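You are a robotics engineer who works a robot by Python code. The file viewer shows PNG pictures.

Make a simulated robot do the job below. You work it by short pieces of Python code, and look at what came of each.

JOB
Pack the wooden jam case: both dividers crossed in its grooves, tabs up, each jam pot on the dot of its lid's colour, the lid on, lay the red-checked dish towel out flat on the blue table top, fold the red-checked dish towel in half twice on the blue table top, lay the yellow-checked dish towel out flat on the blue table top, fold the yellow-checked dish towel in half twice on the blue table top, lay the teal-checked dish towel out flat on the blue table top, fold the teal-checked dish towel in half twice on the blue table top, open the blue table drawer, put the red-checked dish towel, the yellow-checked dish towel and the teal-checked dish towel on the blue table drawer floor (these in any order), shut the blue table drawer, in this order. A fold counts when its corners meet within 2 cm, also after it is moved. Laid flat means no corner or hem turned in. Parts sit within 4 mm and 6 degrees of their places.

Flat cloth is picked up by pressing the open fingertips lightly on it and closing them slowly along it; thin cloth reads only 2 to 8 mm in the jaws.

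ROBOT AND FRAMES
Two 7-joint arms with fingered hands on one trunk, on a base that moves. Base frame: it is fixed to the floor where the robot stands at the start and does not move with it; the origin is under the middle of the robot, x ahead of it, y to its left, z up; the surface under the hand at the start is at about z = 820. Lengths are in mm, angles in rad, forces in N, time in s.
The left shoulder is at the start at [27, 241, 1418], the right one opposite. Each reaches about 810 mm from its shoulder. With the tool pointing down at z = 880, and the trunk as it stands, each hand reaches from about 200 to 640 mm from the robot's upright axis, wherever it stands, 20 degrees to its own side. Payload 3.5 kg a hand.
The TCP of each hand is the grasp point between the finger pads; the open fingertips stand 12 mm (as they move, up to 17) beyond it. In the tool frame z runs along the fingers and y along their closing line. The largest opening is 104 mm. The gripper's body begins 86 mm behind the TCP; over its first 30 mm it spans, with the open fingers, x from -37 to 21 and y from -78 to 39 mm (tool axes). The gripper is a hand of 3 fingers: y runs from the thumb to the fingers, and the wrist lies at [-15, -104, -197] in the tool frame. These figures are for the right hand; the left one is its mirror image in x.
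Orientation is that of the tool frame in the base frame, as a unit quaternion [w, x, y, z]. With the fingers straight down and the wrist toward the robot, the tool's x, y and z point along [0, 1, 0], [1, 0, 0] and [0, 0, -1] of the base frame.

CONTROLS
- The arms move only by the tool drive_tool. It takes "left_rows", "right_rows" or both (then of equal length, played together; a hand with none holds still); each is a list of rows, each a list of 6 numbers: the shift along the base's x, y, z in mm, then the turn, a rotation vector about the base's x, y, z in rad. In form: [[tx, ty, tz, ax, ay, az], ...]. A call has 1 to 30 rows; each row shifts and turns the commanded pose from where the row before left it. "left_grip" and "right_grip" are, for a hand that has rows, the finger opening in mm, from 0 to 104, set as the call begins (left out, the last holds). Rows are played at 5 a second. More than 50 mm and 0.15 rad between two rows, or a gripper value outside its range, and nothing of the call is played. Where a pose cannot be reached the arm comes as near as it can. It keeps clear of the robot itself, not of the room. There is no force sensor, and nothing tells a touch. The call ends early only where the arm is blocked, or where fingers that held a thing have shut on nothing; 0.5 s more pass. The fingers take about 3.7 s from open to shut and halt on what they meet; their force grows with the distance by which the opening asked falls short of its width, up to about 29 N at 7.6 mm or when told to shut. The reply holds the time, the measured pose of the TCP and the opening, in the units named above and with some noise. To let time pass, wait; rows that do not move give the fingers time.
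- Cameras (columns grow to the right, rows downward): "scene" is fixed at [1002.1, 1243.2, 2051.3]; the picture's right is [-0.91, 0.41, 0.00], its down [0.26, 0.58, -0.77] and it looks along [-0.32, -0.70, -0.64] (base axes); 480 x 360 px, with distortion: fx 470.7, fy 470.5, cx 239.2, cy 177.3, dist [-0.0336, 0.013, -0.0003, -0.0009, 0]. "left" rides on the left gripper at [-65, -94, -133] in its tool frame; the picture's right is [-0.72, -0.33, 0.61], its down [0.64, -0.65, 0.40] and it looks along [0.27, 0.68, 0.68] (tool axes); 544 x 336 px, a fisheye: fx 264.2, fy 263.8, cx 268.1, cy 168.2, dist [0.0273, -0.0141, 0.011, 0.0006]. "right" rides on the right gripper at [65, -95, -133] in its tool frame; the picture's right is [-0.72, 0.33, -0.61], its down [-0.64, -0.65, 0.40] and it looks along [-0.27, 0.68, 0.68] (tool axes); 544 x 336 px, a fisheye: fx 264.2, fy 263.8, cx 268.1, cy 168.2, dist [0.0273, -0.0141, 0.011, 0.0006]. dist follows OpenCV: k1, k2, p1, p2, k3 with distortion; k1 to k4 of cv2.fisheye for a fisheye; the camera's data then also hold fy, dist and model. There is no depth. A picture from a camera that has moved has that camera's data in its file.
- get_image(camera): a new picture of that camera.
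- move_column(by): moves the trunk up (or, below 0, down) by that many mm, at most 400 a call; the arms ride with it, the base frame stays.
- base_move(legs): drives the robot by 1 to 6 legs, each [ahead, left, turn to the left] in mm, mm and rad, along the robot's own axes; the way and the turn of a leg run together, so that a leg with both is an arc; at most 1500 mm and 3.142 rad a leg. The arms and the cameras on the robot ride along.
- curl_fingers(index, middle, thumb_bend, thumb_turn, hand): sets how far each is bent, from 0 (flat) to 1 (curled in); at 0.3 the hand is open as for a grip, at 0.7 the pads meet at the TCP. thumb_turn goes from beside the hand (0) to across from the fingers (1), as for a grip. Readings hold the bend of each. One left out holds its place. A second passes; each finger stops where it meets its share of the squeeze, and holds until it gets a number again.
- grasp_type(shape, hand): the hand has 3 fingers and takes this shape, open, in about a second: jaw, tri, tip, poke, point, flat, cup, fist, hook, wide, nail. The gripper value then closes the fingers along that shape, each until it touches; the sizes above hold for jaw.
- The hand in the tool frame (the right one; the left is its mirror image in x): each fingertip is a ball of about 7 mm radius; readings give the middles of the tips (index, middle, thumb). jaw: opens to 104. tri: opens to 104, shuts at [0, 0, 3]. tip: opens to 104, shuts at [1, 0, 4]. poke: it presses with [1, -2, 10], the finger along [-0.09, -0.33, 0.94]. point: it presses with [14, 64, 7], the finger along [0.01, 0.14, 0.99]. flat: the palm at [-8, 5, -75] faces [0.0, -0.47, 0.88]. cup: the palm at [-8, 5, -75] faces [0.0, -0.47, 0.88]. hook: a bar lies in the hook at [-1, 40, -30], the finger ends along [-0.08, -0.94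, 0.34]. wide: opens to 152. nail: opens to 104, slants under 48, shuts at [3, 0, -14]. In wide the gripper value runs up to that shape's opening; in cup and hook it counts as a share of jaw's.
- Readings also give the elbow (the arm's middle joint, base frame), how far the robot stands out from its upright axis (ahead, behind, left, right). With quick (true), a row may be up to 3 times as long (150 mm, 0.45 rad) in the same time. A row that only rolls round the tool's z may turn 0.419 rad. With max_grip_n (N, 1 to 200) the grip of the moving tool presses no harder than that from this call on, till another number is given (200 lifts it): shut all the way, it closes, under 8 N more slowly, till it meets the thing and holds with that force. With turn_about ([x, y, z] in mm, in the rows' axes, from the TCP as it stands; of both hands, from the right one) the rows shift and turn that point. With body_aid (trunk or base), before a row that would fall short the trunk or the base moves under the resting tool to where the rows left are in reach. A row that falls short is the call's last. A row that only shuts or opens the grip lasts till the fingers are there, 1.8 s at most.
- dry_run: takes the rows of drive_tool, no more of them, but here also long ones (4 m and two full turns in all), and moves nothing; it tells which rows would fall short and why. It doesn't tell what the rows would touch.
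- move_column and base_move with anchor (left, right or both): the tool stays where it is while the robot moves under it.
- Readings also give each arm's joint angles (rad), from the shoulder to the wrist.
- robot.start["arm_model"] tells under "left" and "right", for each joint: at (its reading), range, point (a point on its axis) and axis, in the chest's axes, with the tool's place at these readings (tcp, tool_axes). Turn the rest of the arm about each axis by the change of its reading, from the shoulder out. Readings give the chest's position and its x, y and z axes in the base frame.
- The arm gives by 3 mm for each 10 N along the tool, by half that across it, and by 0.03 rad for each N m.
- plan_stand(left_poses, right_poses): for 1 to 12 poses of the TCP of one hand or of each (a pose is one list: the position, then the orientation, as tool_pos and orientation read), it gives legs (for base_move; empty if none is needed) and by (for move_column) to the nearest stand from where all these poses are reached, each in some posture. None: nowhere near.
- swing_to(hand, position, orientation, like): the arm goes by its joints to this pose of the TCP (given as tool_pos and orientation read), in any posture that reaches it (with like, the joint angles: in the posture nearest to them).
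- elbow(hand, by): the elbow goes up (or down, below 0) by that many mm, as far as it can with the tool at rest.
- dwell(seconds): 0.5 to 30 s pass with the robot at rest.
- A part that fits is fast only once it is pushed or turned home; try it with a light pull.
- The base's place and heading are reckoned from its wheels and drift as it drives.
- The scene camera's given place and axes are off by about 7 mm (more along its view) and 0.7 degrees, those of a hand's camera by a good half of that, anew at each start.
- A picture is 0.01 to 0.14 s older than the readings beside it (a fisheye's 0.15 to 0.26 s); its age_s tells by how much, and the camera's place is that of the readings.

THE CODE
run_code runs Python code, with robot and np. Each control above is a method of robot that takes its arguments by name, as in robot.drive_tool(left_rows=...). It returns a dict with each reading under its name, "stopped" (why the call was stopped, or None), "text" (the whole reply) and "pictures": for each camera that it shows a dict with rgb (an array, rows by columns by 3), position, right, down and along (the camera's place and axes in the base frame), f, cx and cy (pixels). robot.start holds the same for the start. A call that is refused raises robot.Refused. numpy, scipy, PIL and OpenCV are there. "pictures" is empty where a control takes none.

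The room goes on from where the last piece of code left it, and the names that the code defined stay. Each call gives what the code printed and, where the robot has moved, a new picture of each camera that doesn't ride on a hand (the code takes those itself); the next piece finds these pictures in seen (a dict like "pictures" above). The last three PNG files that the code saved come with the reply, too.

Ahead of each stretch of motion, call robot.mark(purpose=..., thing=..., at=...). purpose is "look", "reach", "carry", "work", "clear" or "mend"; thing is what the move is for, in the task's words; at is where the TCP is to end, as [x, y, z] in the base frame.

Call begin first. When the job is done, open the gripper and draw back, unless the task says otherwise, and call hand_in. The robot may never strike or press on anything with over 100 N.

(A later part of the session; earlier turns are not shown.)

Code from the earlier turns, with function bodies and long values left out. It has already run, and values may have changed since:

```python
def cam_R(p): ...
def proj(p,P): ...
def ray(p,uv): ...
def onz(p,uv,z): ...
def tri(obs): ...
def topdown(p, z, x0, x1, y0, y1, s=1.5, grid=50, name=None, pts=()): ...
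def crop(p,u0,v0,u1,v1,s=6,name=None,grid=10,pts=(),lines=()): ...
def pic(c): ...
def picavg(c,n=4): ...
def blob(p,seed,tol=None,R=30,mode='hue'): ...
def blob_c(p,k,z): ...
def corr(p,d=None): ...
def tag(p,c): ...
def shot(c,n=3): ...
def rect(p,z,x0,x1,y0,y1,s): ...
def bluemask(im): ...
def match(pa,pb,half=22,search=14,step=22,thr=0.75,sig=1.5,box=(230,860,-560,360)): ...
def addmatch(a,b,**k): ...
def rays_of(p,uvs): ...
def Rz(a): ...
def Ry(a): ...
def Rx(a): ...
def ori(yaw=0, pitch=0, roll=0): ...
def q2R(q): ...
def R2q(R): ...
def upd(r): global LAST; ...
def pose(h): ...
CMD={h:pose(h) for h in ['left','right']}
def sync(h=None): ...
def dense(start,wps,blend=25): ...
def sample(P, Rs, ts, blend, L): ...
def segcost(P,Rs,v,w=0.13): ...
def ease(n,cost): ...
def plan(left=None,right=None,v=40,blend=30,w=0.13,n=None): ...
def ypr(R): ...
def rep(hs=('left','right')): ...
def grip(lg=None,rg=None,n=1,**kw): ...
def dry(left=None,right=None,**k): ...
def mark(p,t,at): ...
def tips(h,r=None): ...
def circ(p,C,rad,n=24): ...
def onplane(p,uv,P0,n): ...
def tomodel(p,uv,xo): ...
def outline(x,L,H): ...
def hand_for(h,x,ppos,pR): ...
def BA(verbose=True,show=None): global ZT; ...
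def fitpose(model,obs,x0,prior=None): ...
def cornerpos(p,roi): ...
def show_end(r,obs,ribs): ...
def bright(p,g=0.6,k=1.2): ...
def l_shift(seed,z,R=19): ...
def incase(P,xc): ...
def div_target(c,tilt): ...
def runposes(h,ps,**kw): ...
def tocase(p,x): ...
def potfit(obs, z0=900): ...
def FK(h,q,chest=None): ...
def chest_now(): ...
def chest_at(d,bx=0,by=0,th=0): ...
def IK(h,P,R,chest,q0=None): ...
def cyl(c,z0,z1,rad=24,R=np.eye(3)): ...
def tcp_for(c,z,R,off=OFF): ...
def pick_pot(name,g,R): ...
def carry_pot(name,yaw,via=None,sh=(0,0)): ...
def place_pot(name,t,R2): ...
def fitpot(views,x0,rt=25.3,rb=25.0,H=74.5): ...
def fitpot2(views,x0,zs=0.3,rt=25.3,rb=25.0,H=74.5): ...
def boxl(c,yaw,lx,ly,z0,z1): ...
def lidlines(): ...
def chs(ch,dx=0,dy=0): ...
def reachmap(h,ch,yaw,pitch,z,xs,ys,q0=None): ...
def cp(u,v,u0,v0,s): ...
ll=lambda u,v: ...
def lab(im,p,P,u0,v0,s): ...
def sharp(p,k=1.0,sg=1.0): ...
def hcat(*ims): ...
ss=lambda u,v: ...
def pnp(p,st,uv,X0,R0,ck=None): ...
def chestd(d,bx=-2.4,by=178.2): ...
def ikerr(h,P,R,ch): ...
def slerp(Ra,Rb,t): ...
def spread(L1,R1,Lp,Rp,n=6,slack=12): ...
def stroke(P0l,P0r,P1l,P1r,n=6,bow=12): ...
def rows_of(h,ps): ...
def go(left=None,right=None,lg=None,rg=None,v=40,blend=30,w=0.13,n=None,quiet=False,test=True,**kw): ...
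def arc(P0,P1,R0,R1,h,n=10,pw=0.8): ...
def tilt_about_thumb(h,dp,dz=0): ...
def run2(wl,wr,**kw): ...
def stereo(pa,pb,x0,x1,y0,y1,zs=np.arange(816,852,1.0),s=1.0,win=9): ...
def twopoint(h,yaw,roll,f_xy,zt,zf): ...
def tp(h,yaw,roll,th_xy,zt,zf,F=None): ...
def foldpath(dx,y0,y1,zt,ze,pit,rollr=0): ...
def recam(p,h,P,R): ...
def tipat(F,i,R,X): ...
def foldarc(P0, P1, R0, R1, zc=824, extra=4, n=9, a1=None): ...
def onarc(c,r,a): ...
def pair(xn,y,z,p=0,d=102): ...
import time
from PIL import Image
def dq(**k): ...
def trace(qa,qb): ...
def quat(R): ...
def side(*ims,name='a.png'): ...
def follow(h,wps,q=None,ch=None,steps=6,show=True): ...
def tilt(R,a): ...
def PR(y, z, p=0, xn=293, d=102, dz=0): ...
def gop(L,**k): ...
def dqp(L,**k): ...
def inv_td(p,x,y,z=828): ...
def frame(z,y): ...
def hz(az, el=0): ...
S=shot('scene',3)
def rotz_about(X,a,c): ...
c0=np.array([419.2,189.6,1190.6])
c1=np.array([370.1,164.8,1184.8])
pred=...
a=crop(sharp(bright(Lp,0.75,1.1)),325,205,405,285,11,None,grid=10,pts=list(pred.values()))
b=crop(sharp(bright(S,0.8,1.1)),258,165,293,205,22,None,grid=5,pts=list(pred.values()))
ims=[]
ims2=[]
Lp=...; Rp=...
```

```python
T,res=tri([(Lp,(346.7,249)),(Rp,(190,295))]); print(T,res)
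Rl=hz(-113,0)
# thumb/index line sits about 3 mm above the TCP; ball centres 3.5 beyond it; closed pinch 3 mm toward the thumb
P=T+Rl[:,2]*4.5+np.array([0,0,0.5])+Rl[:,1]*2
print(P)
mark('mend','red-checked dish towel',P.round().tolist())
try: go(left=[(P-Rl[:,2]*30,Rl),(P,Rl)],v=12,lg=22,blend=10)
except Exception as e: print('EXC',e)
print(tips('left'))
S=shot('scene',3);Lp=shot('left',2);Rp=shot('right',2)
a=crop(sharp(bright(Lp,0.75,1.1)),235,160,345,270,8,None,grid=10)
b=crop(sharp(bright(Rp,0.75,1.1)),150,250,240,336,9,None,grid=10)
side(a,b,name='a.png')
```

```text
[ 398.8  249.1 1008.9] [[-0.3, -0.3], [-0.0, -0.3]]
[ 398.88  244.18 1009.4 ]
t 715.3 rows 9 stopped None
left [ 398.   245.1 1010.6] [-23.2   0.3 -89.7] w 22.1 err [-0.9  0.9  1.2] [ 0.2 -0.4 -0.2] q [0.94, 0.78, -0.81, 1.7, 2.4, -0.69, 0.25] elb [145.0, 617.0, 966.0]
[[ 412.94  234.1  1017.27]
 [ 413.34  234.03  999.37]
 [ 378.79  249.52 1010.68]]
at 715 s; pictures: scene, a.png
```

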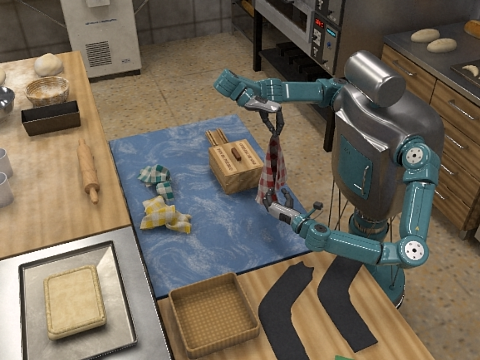

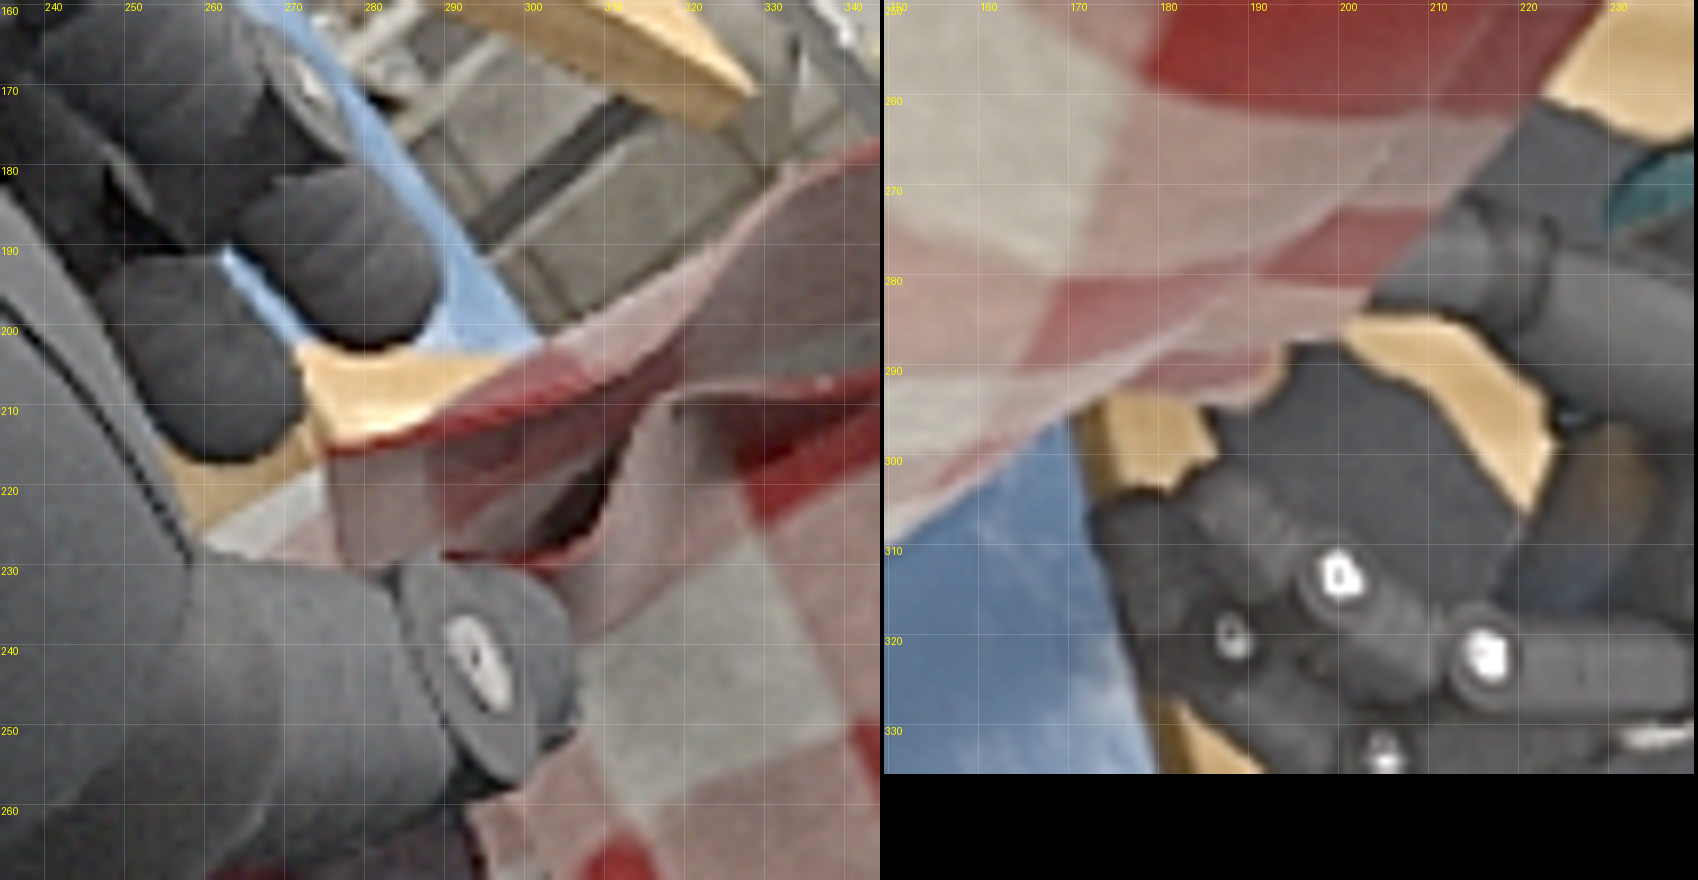

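```python
P,R=pose('left')
X,res=tri([(Lp,(275.5,216)),(Rp,(190,294.8))]); print('L2',X,res,(X-P)@R)
X,res=tri([(Lp,(287.5,212.5)),(Rp,(192,291.8))]); print('L2 band',X,res,(X-P)@R)
X,res=tri([(Lp,(307,206.5)),(Rp,(194.3,287.8))]); print('L2 red top',X,res,(X-P)@R)
d=ray(Lp,(289.5,229)); d=d[-1] if isinstance(d,tuple) else d
for t in (170,176,182,188,194): X=Lp['position']+np.array(d)/np.linalg.norm(d)*t; print('L3 ray',t,X.round(),((X-P)@R).round(1),np.round(proj(S,X),1))
print((tips('left')-P)@R)
```

```text
L2 [ 398.5  247.9 1010.2] [[-0.4, -0.6], [-0.2, -0.3]] [ 0.41 -0.64 -2.77]
L2 band [ 395.9  246.  1017.3] [[-0.4, -0.6], [-0.2, -0.3]] [-6.71 -2.25 -0.04]
L2 red top [ 392.3  241.2 1028.4] [[-0.8, -1.1], [-0.3, -0.6]] [-17.85  -3.61   5.74]
L3 ray 170 [ 387.  241. 1010.] [ 0.2 -8.4  7.8] [280.4 188.9]
L3 ray 176 [ 388.  236. 1008.] [ 2.3 -5.5 12.7] [279.4 188.4]
L3 ray 182 [ 389.  230. 1006.] [ 4.4 -2.6 17.5] [278.4 188. ]
L3 ray 188 [ 390.  225. 1004.] [ 6.5  0.3 22.3] [277.3 187.5]
L3 ray 194 [ 390.  219. 1002.] [ 8.6  3.2 27.1] [276.3 187.1]
[[ -6.6  18.1   4.2]
 [ 11.3  18.4   4.2]
 [ -0.2 -19.4   3.5]]
at 715 s; pictures: none, as the robot has not moved
```

```python
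P0,Rl=CMD['left']
try:
    go(left=[(P0+Rl@np.array([1.5,0,3.2]),Rl)],v=10,quiet=True)
    grip(lg=0,max_grip_n=26)
except Exception as e: print('EXC',e)
S=shot('scene',3);Lp=shot('left',2);Rp=shot('right',2)
a=crop(sharp(bright(Lp,0.75,1.1)),235,160,345,270,8,None,grid=10)
b=crop(sharp(bright(Rp,0.75,1.1)),150,250,240,336,9,None,grid=10)
side(a,b,name='a.png'); print(tips('left'))
```

```text
t 717.3 stopped None [('left', 0.0, [396.6, 241.8, 1009.2])]
[[ 398.79  235.82 1015.8 ]
 [ 398.13  235.33  997.89]
 [ 386.78  241.22 1008.83]]
at 719 s; pictures: scene, a.png
```

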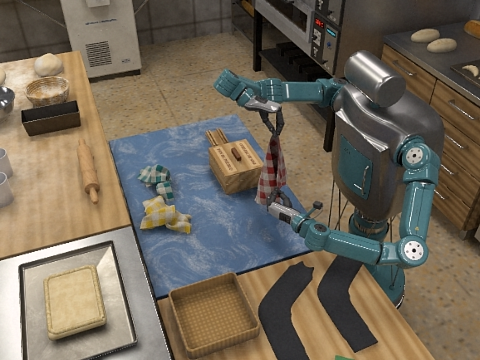

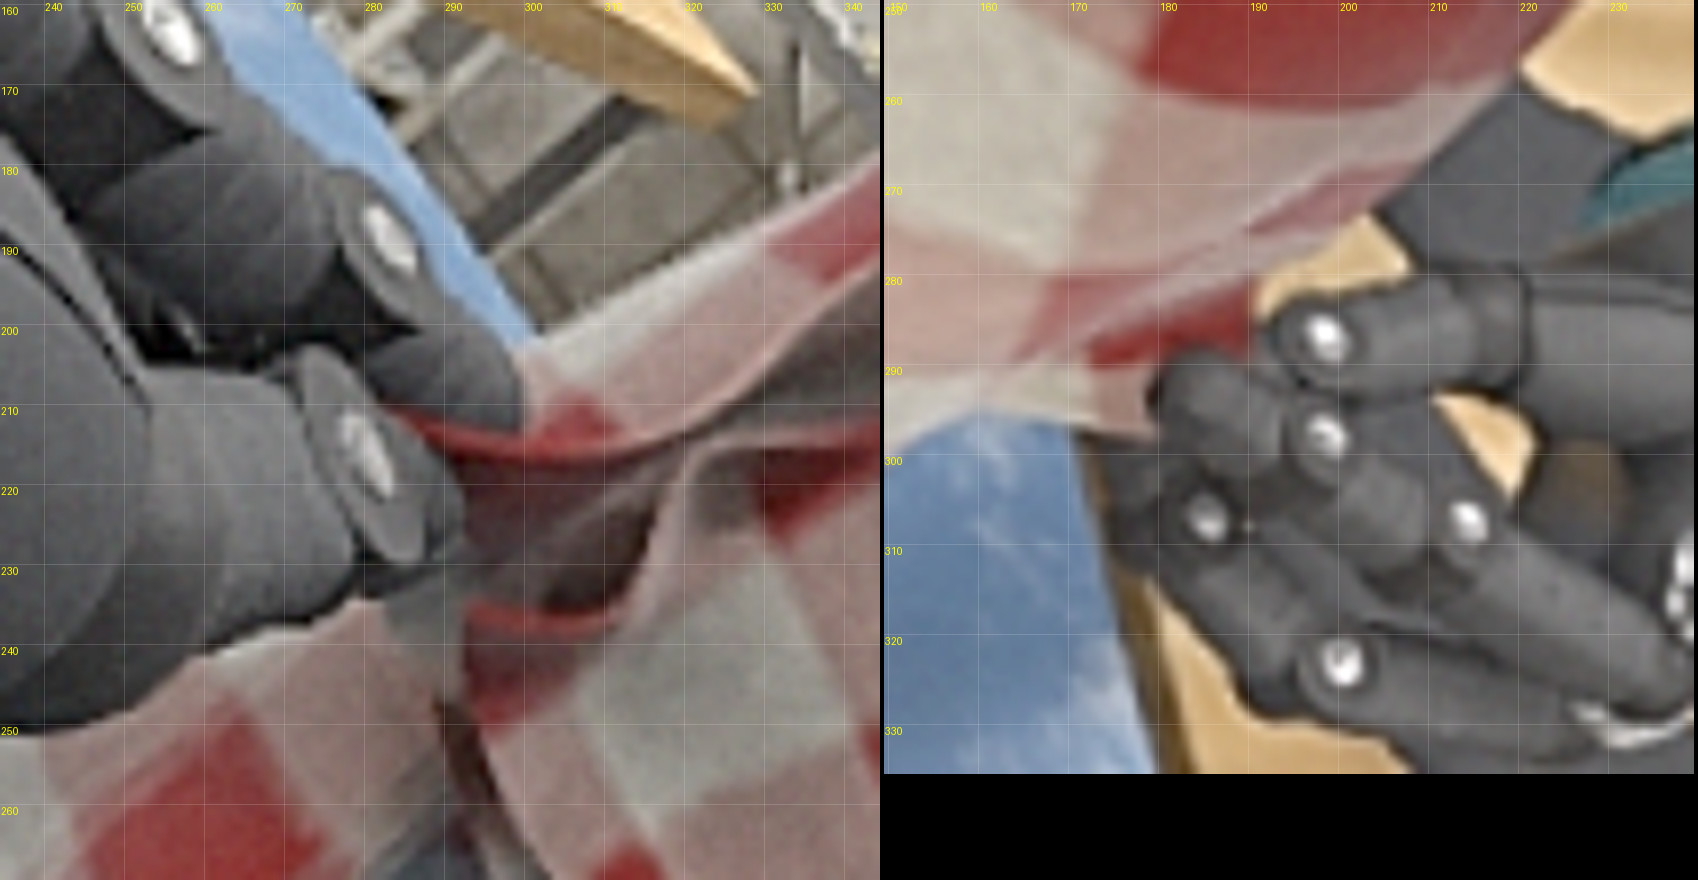

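```python
def hzr(az,el=0):  # right hand, fingers along azimuth az, thumb on the robot side
    a=np.radians(az); e=np.radians(el); return frame([np.cos(a)*np.cos(e),np.sin(a)*np.cos(e),np.sin(e)],[np.sin(a),-np.cos(a),0])
for PL,RL_ in (((390,215,1235),ori(-130,25,12)),((380,230,1235),ori(-135,20,18)),((380,230,1225),ori(-120,20,10))):
    Rm=slerp(CMD['left'][1],RL_,0.5)
    wl=[((400,255,1015),CMD['left'][1]),((400,265,1110),Rm),(PL,RL_)]
    wr=[((375,110,1175),ori(130,25,-10)),((410,10,1110),ori(110,45,0)),((450,-40,1060),slerp(ori(100,60,0),hzr(110),0.5))]
    print(dq(left=wl,right=wr,v=25)); follow('left',wl); follow('right',wr)
```

```text
every row is in reach
   [ 400.  255. 1015.] [ 0.94  0.79 -0.8   1.7   2.42 -0.71  0.25] 0.0 [143. 621. 969.]
   [ 400.  265. 1110.] [ 1.37  0.49 -0.69  1.2   2.39 -1.46 -0.46] 0.0 [ 237.  547. 1037.]
   [ 390.  215. 1235.] [ 1.99  0.12 -0.73  0.67  2.2  -1.93 -1.19] 0.0 [ 266.  438. 1208.]
   [ 375.  110. 1175.] [ 1.81  0.35 -0.85  1.05  2.34 -1.81 -1.15] 0.0 [ 268. -144. 1152.]
   [ 410.   10. 1110.] [ 1.52  0.6  -0.75  1.01  2.49 -1.77 -1.17] 0.0 [ 237. -213. 1077.]
   [ 450.  -40. 1060.] [ 1.22  0.76 -0.74  1.02  2.72 -1.41 -0.67] 0.0 [ 187. -254. 1019.]
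every row is in reach
   [ 400.  255. 1015.] [ 0.94  0.79 -0.8   1.7   2.42 -0.71  0.25] 0.0 [143. 621. 969.]
   [ 400.  265. 1110.] [ 1.39  0.48 -0.69  1.18  2.37 -1.49 -0.52] 0.0 [ 240.  544. 1041.]
   [ 380.  230. 1235.] [ 1.95  0.19 -0.71  0.85  2.18 -1.92 -1.22] 0.0 [ 267.  460. 1198.]
   [ 375.  110. 1175.] [ 1.81  0.35 -0.85  1.05  2.34 -1.81 -1.15] 0.0 [ 268. -144. 1152.]
   [ 410.   10. 1110.] [ 1.52  0.6  -0.75  1.01  2.49 -1.77 -1.17] 0.0 [ 237. -213. 1077.]
   [ 450.  -40. 1060.] [ 1.22  0.76 -0.74  1.02  2.72 -1.41 -0.67] 0.0 [ 187. -254. 1019.]
every row is in reach
   [ 400.  255. 1015.] [ 0.94  0.79 -0.8   1.7   2.42 -0.71  0.25] 0.0 [143. 621. 969.]
   [ 400.  265. 1110.] [ 1.4   0.54 -0.72  1.27  2.34 -1.4  -0.38] 0.0 [ 233.  560. 1045.]
   [ 380.  230. 1225.] [ 1.91  0.27 -0.75  1.02  2.15 -1.79 -0.96] 0.0 [ 266.  483. 1185.]
   [ 375.  110. 1175.] [ 1.81  0.35 -0.85  1.05  2.34 -1.81 -1.15] 0.0 [ 268. -144. 1152.]
   [ 410.   10. 1110.] [ 1.52  0.6  -0.75  1.01  2.49 -1.77 -1.17] 0.0 [ 237. -213. 1077.]
   [ 450.  -40. 1060.] [ 1.22  0.76 -0.74  1.02  2.72 -1.41 -0.67] 0.0 [ 187. -254. 1019.]
at 719 s; pictures: scene
```

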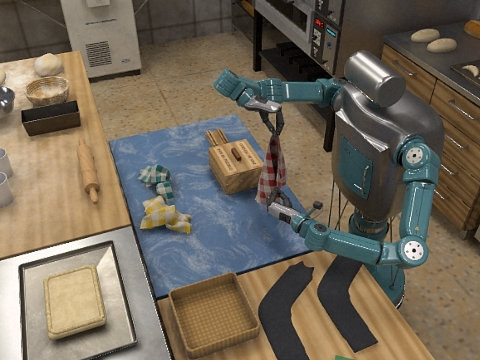

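```python
PL,RL_=(380,230,1240),ori(-135,20,18); Rm=slerp(CMD['left'][1],RL_,0.5)
mark('mend','red-checked dish towel',list(PL))
try:
    go(left=[((402,290,1095),Rm)],right=[((375,120,1150),ori(132,25,-10))],v=20,quiet=True)
    Lp=shot('left',1); a=crop(bright(Lp,0.8,1.1),200,0,544,336,2,None,grid=0)
    grip(rg=24)
    go(left=[((398,285,1130),slerp(Rm,RL_,0.3)),(PL,RL_)],right=[((400,30,1125),ori(115,42,0)),((450,-50,1050),slerp(ori(100,60,0),hzr(110),0.6))],v=20)
except Exception as e: print('EXC',e)
upd(robot.dwell(seconds=2))
S=shot('scene',3);Lp=shot('left',2);Rp=shot('right',2)
side(a,crop(bright(Lp,0.8,1.1),200,0,544,336,2,None,grid=0),name='b.png')
crop(bright(Rp,0.8,1.1),0,0,400,336,4,'c.png',grid=10)
crop(sharp(bright(S,0.8,1.1)),230,110,330,260,9,'a.png',grid=10)
```

```text
t 723.4 stopped None [('right', 25.0, [375.2, 119.6, 1150.0])]
t 727.2 rows 16 stopped None
left [ 379.4  231.  1240.8] [-135.3   19.9   18.4] w 0.0 err [-0.6  1.   0.8] [-0.2 -0.4 -0.2] q [2.0, 0.22, -0.82, 0.83, 2.28, -1.89, -1.25] elb [262.0, 467.0, 1209.0]
right [ 450.3  -50.9 1049.2] [30.8 32.7 74.3] w 24.8 err [ 0.3 -0.9 -0.8] [ 0.2  0.3 -0.2] q [1.08, 0.71, -0.48, 1.04, 2.51, -1.42, -0.44] elb [179.0, -246.0, 992.0]
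at 731 s; pictures: scene, b.png, c.png, a.png
```

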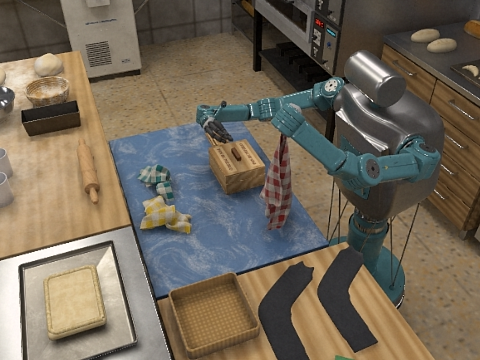

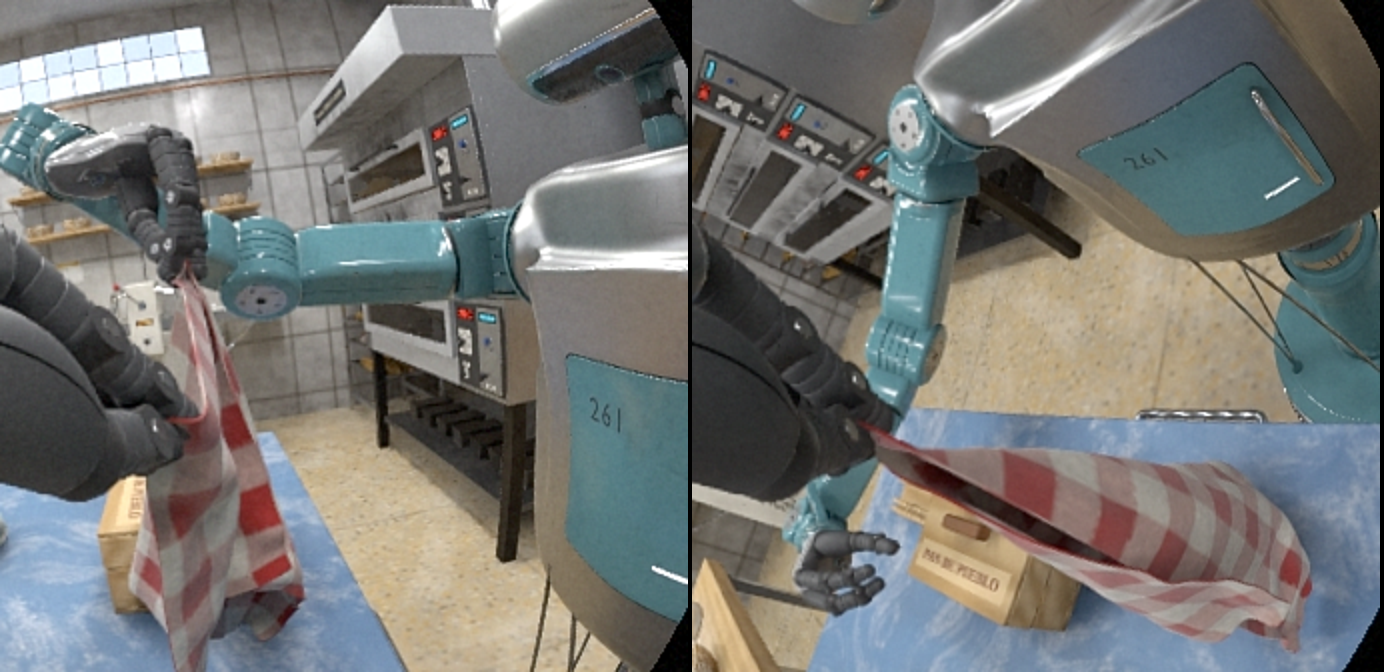

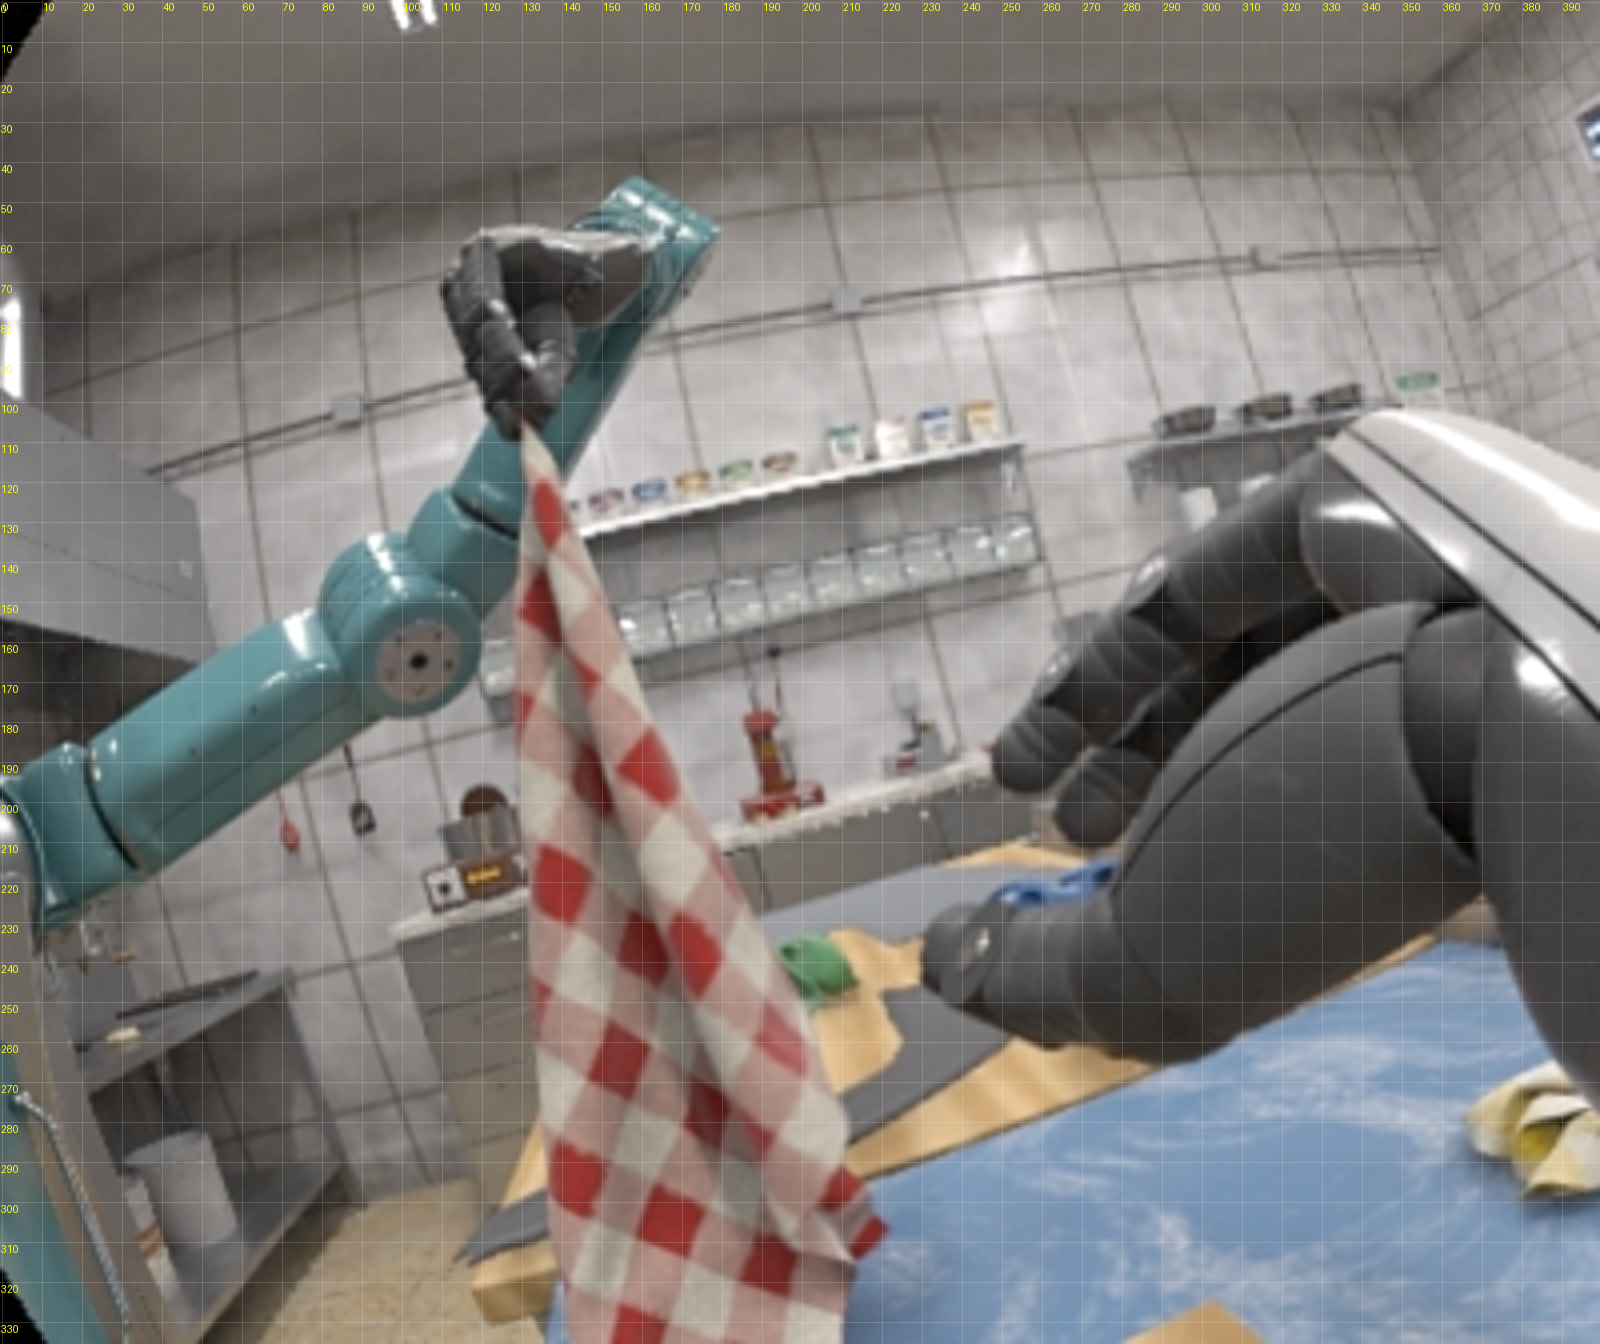

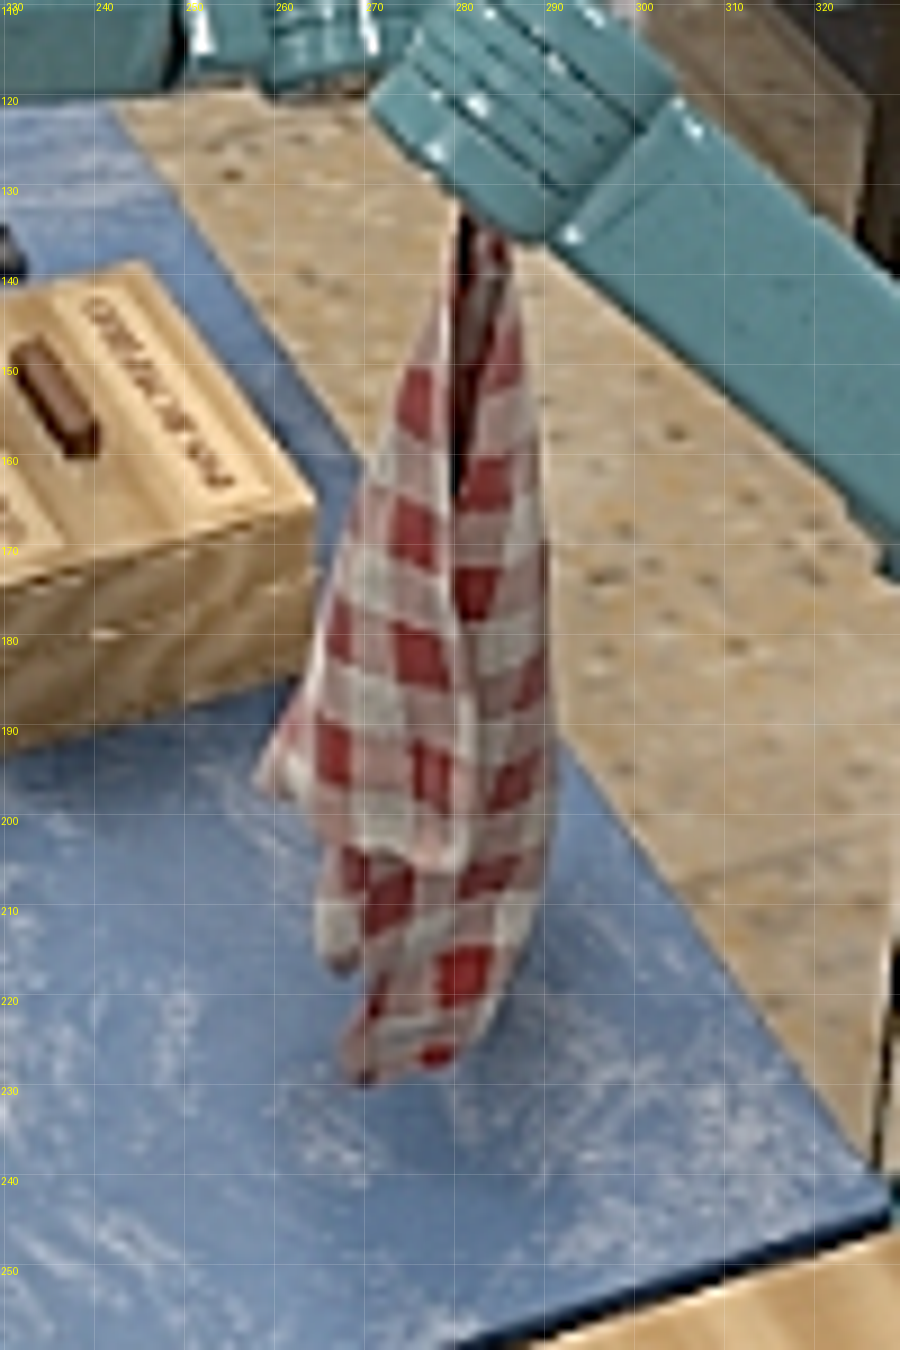

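```python
a=crop(sharp(bright(Lp,0.75,1.1)),400,215,520,336,8,None,grid=10)
b=crop(sharp(bright(S,0.8,1.1)),255,180,295,232,18,None,grid=5)
side(a,b,name='a.png')
```

```text
at 731 s; pictures: a.png
```

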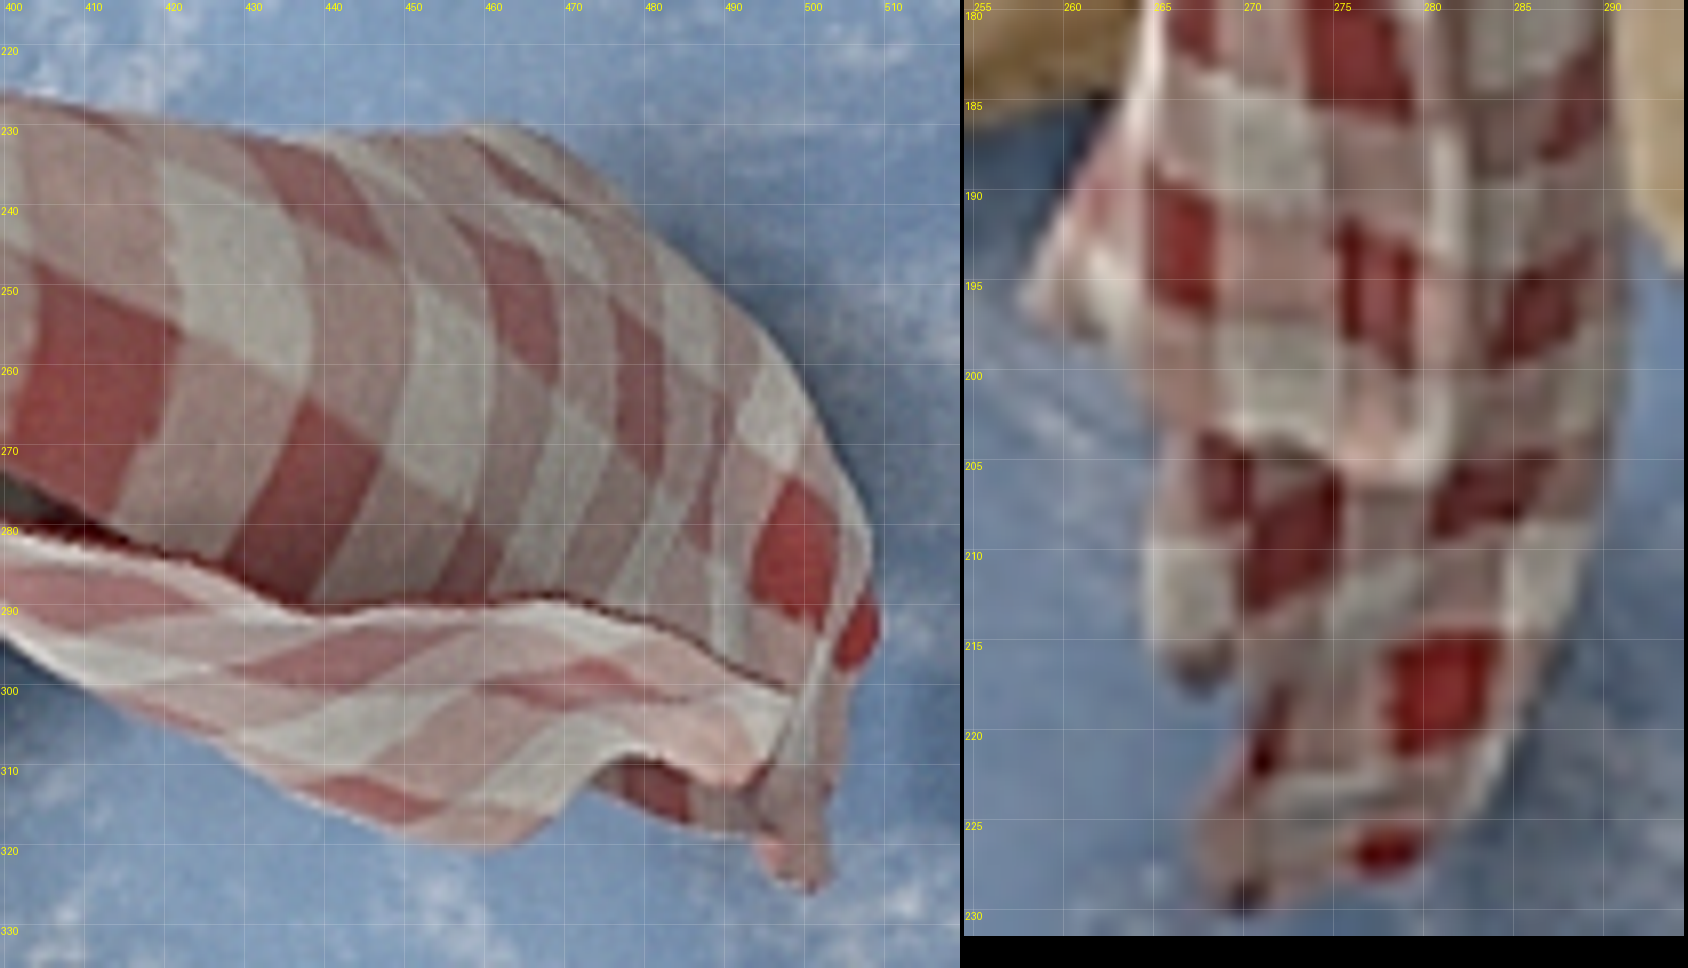

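```python
for nm,a,b in (('L1 tip',(498.5,302),(281,206.3)),('L1 p/w edge',(493,311),(279,206.5)),('long edge 1',(478,309.5),(274,204.5)),('long edge 2',(461,321),(268,203.5)),('hem row1',(484,294.5),(281.5,200)),('hem row2',(467,290),(282,193.5)),('low corner',(501,326),(270,230)),('red low',(503,292),(283,221))):
    X,res=tri([(Lp,a),(S,b)]); print(nm,X.round(1),res)
print('bulge',tri([(S,(258,197)),(Rp,(221,306))]))
```

```text
L1 tip [401.5 277.8 966.9] [[-0.2, 0.2], [0.1, 0.0]]
L1 p/w edge [411.  276.4 969.9] [[1.5, -1.0], [-0.6, -0.3]]
long edge 1 [414.4 251.1 957.8] [[0.4, -0.2], [-0.1, -0.1]]
long edge 2 [431.4 234.6 957.2] [[2.5, -1.1], [-0.8, -0.6]]
hem row1 [394.7 263.8 982.2] [[1.0, -0.7], [-0.4, -0.2]]
hem row2 [ 391.2  252.3 1003.1] [[3.6, -2.1], [-1.2, -0.7]]
low corner [433.7 260.5 852.5] [[2.7, -1.7], [-1.2, -0.6]]
red low [382.7 257.  872.7] [[3.2, -2.5], [-1.6, -0.6]]
bulge (array([422.3, 141.7, 902.2]), [[-0.9, 0.3], [-2.3, 0.1]])
at 731 s; pictures: none, as the robot has not moved
```

```python
import time, inspect
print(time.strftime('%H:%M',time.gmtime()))
rep()
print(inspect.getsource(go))
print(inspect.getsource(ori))
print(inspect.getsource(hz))
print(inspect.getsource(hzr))
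S=shot('scene');Rp=shot('right');Lp=shot('left')
side(crop(S,0,0,480,360,2,None),crop(Rp,0,0,544,336,1.3,None),name='a.png')
crop(Lp,0,0,544,336,2,'b.png')
```

```text
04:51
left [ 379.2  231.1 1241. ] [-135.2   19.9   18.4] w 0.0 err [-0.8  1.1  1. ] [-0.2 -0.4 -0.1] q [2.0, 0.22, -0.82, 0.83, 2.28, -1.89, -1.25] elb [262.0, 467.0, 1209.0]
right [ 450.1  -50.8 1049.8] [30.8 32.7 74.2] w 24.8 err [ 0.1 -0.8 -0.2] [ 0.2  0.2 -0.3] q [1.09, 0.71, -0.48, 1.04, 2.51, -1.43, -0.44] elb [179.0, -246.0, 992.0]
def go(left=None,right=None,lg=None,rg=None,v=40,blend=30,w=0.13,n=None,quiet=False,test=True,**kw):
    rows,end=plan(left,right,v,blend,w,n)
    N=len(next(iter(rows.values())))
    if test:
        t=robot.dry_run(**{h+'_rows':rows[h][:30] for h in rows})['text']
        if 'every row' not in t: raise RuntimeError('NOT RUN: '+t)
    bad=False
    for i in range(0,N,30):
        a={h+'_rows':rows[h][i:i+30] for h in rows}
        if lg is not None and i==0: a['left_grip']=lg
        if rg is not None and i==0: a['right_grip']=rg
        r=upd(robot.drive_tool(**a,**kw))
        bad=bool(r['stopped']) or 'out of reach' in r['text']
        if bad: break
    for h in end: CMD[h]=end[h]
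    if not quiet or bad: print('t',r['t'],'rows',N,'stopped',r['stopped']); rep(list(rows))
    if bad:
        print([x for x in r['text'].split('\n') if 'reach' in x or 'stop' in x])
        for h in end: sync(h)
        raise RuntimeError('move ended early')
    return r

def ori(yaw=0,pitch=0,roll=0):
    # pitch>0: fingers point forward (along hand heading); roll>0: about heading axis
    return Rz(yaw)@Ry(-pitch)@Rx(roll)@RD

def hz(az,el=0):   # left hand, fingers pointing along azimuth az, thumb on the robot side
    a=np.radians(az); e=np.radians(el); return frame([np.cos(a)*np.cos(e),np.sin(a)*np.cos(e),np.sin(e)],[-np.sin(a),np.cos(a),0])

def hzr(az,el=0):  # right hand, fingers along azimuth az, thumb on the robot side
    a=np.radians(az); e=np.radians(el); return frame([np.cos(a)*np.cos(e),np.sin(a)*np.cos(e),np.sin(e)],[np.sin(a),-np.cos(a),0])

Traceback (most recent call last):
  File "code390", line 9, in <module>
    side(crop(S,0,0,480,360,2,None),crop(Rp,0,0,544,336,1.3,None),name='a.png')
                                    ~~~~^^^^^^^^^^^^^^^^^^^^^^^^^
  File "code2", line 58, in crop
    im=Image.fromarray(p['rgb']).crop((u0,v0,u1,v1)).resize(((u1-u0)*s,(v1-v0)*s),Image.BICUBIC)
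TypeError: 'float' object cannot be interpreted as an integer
at 731 s; pictures: none, as the robot has not moved
```

```python
crop(S,0,0,480,360,3,'a.png')
crop(Rp,0,0,544,336,2,'c.png')
crop(Lp,0,0,544,336,2,'b.png')
```

```text
at 731 s; pictures: a.png, c.png, b.png
```

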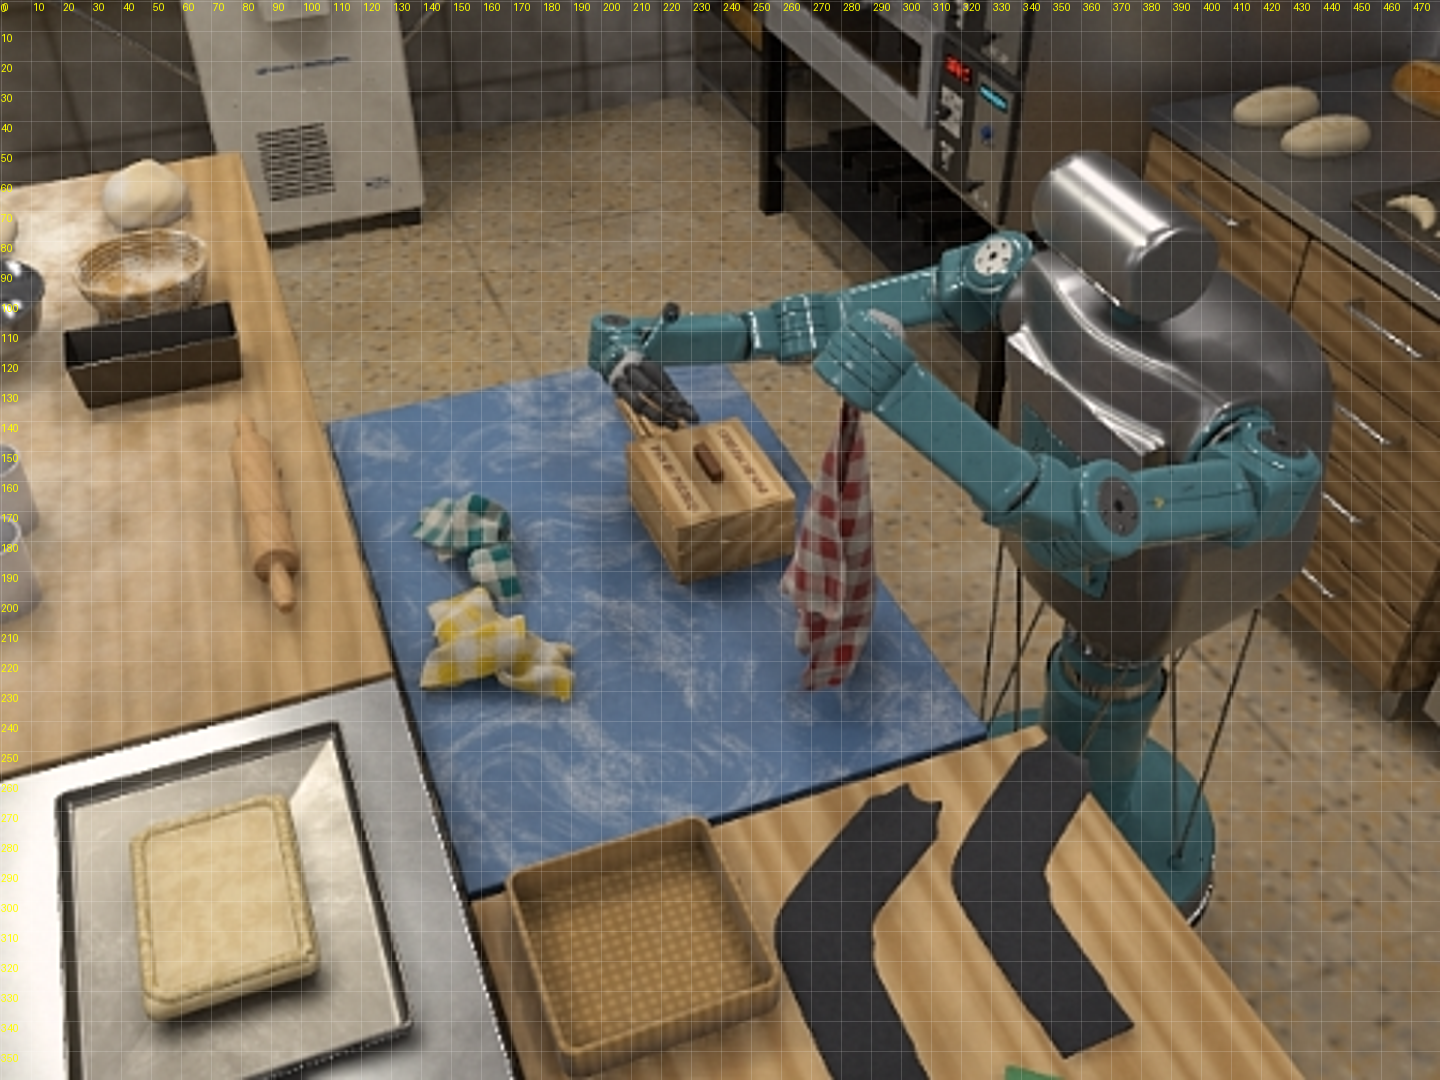

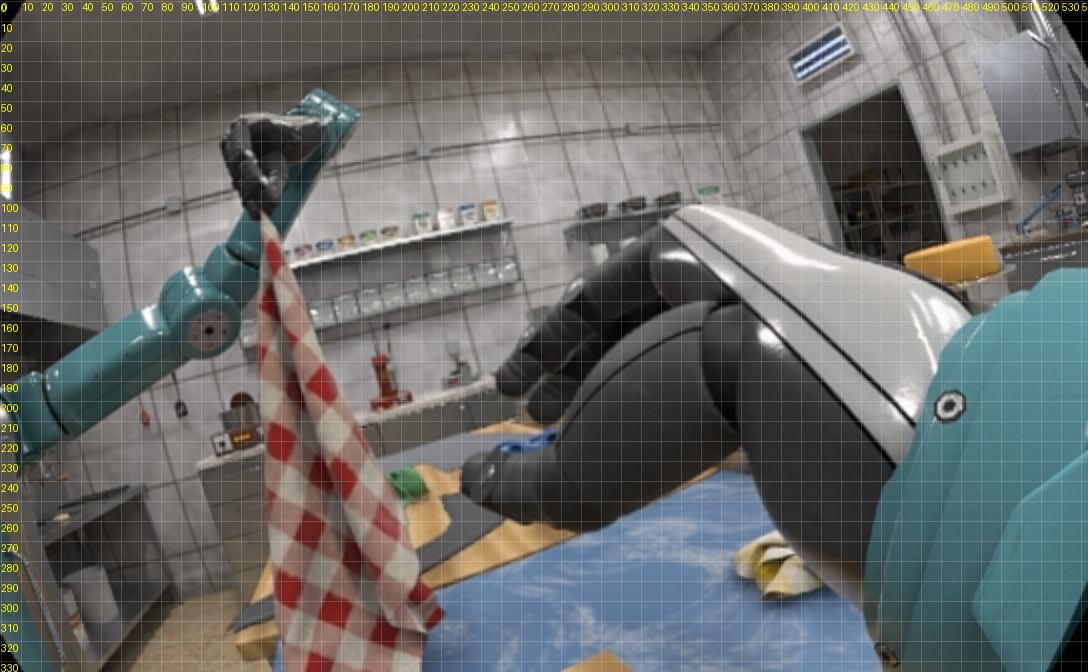

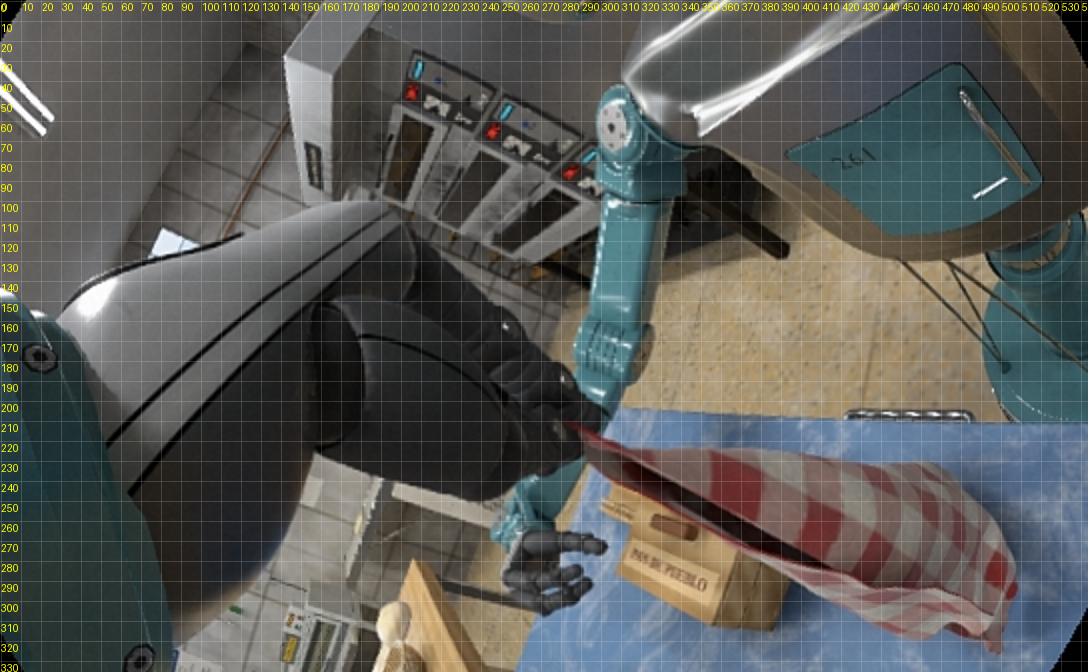

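```python
for h in ('left','right'):
    print(h,[np.round(j['range'],2).tolist() for j in robot.start['arm_model'][h]['joints']] if 'joints' in robot.start['arm_model'][h] else robot.start['arm_model'][h])
P=(380,230,1240)
print('neg'); follow('left',[(P,ori(y,p,0)) for y,p in [(-150,0),(-180,-20),(-210,-28),(-240,-28),(-270,-28),(-300,-28)]])
print('pos'); follow('left',[(P,ori(y,p,0)) for y,p in [(-90,20),(-45,20),(0,20),(45,20),(90,0),(120,-20)]])
```

```text
left {'at': [0.75154, 0.69918, -0.95627, 2.38185, 0.46827, -1.79978, 1.17269], 'range': [[-1.15192, 2.96706], [-0.40143, 2.56563], [-2.56563, 2.56563], [0.03491, 2.51327], [-2.86234, 2.86234], [-2.00713, 2.00713], [-3.00197, 3.00197]], 'point': [[20.0, 173.5, 0.0], [20.0, 240.5, 0.0], [67.3, 298.7, -50.6], [200.0, 416.6, -168.4], [240.7, 336.4, -142.6], [270.7, 166.5, -64.6], [304.7, 166.6, -107.8]], 'axis': [[0.0, -1.0, 0.0], [0.7306, 0.0, 0.6828], [-0.5226, -0.6435, 0.5592], [-0.3436, -0.4413, -0.829], [-0.1584, 0.8973, -0.412], [-0.7245, -0.3891, -0.5689], [-0.6174, -0.0008, 0.7867]], 'slides': [False, False, False, False, False, False, False], 'tcp': [379.1, 151.6, -259.7], 'tool_axes': [[-0.0017, 1.0, -0.0003], [0.9998, 0.0017, 0.0196], [0.0196, -0.0003, -0.9998]]}
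right {'at': [0.1021, 0.47473, -0.31241, 2.13506, 0.20822, -1.44321, 0.49882], 'range': [[-1.15192, 2.96706], [-0.40143, 2.56563], [-2.56563, 2.56563], [0.03491, 2.51327], [-2.86234, 2.86234], [-2.00713, 2.00713], [-3.00197, 3.00197]], 'point': [[20.0, -173.5, 0.0], [20.0, -240.5, 0.0], [28.2, -281.9, -80.1], [74.9, -370.6, -268.1], [159.9, -335.1, -251.3], [304.5, -245.1, -168.5], [338.4, -245.0, -211.8]], 'axis': [[0.0, -1.0, 0.0], [-0.9948, 0.0, -0.1019], [0.0906, -0.4572, -0.8848], [0.2614, -0.8463, 0.4641], [0.7635, 0.4755, 0.437], [0.3778, -0.8777, 0.2948], [0.6167, 0.001, -0.7872]], 'slides': [False, False, False, False, False, False, False], 'tcp': [412.6, -229.8, -363.8], 'tool_axes': [[-0.0014, 1.0, 0.0002], [0.9998, 0.0014, 0.0187], [0.0187, 0.0003, -0.9998]]}
neg
   [ 380.  230. 1240.] [ 2.45  0.09 -1.86  0.7   2.83 -1.98 -1.7 ] 39.1 [ 216.  420. 1308.]
   [ 380.  230. 1240.] [ 2.69 -0.06 -2.22  0.79  2.83 -1.98 -2.41] 39.8 [ 171.  380. 1352.]
   [ 380.  230. 1240.] [ 2.75 -0.08 -2.27  0.82  2.76 -1.98 -2.97] 21.6 [ 157.  375. 1362.]
   [ 380.  230. 1240.] [ 2.52  0.21 -1.58  1.21  2.19 -1.98 -2.97] 41.1 [ 196.  454. 1328.]
   [ 380.  230. 1240.] [ 2.34  0.31 -1.27  1.55  1.99 -1.98 -2.97] 104.1 [ 220.  487. 1290.]
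   [ 380.  230. 1240.] [ 2.24  0.33 -1.11  1.81  1.89 -1.98 -2.97] 177.2 [ 231.  495. 1268.]
pos
   [ 380.  230. 1240.] [ 1.98  0.46 -0.93  1.3   2.13 -1.47 -0.48] 0.0 [ 245.  535. 1199.]
   [ 380.  230. 1240.] [ 2.17  0.64 -1.13  1.81  1.59 -1.25  0.54] 0.0 [ 207.  581. 1234.]
   [ 380.  230. 1240.] [ 2.43  0.4  -1.35  1.84  1.29 -1.72  1.38] 0.0 [ 201.  511. 1305.]
   [ 380.  230. 1240.] [ 2.73 -0.03 -1.81  1.38  1.61 -1.98  1.85] 0.0 [ 155.  385. 1365.]
   [ 380.  230. 1240.] [ 2.87 -0.33 -2.54  0.86  2.53 -1.98  2.05] 23.3 [ 126.  308. 1362.]
   [ 380.  230. 1240.] [ 2.83 -0.19 -2.53  0.84  2.83 -1.98  2.63] 25.4 [ 140.  348. 1368.]
at 731 s; pictures: none, as the robot has not moved
```

```python
print(chest_now())
print(onz(S,(273,229),818), onz(S,(268,229),818), onz(S,(279,228),818))
crop(S,240,150,320,250,12,'a.png',pts=[(380,230,818),(434,260,852),(401.5,278,967)])
```

```text
(array([ -42.6,  179.2, 1127.3]), array([[ 0.98, -0.01,  0.2 ],
       [ 0.  ,  1.  ,  0.  ],
       [-0.2 ,  0.  ,  0.98]]))
[402.5  236.46 818.  ] [418.98 228.92 818.  ] [380.36 241.11 818.  ]
at 731 s; pictures: a.png
```

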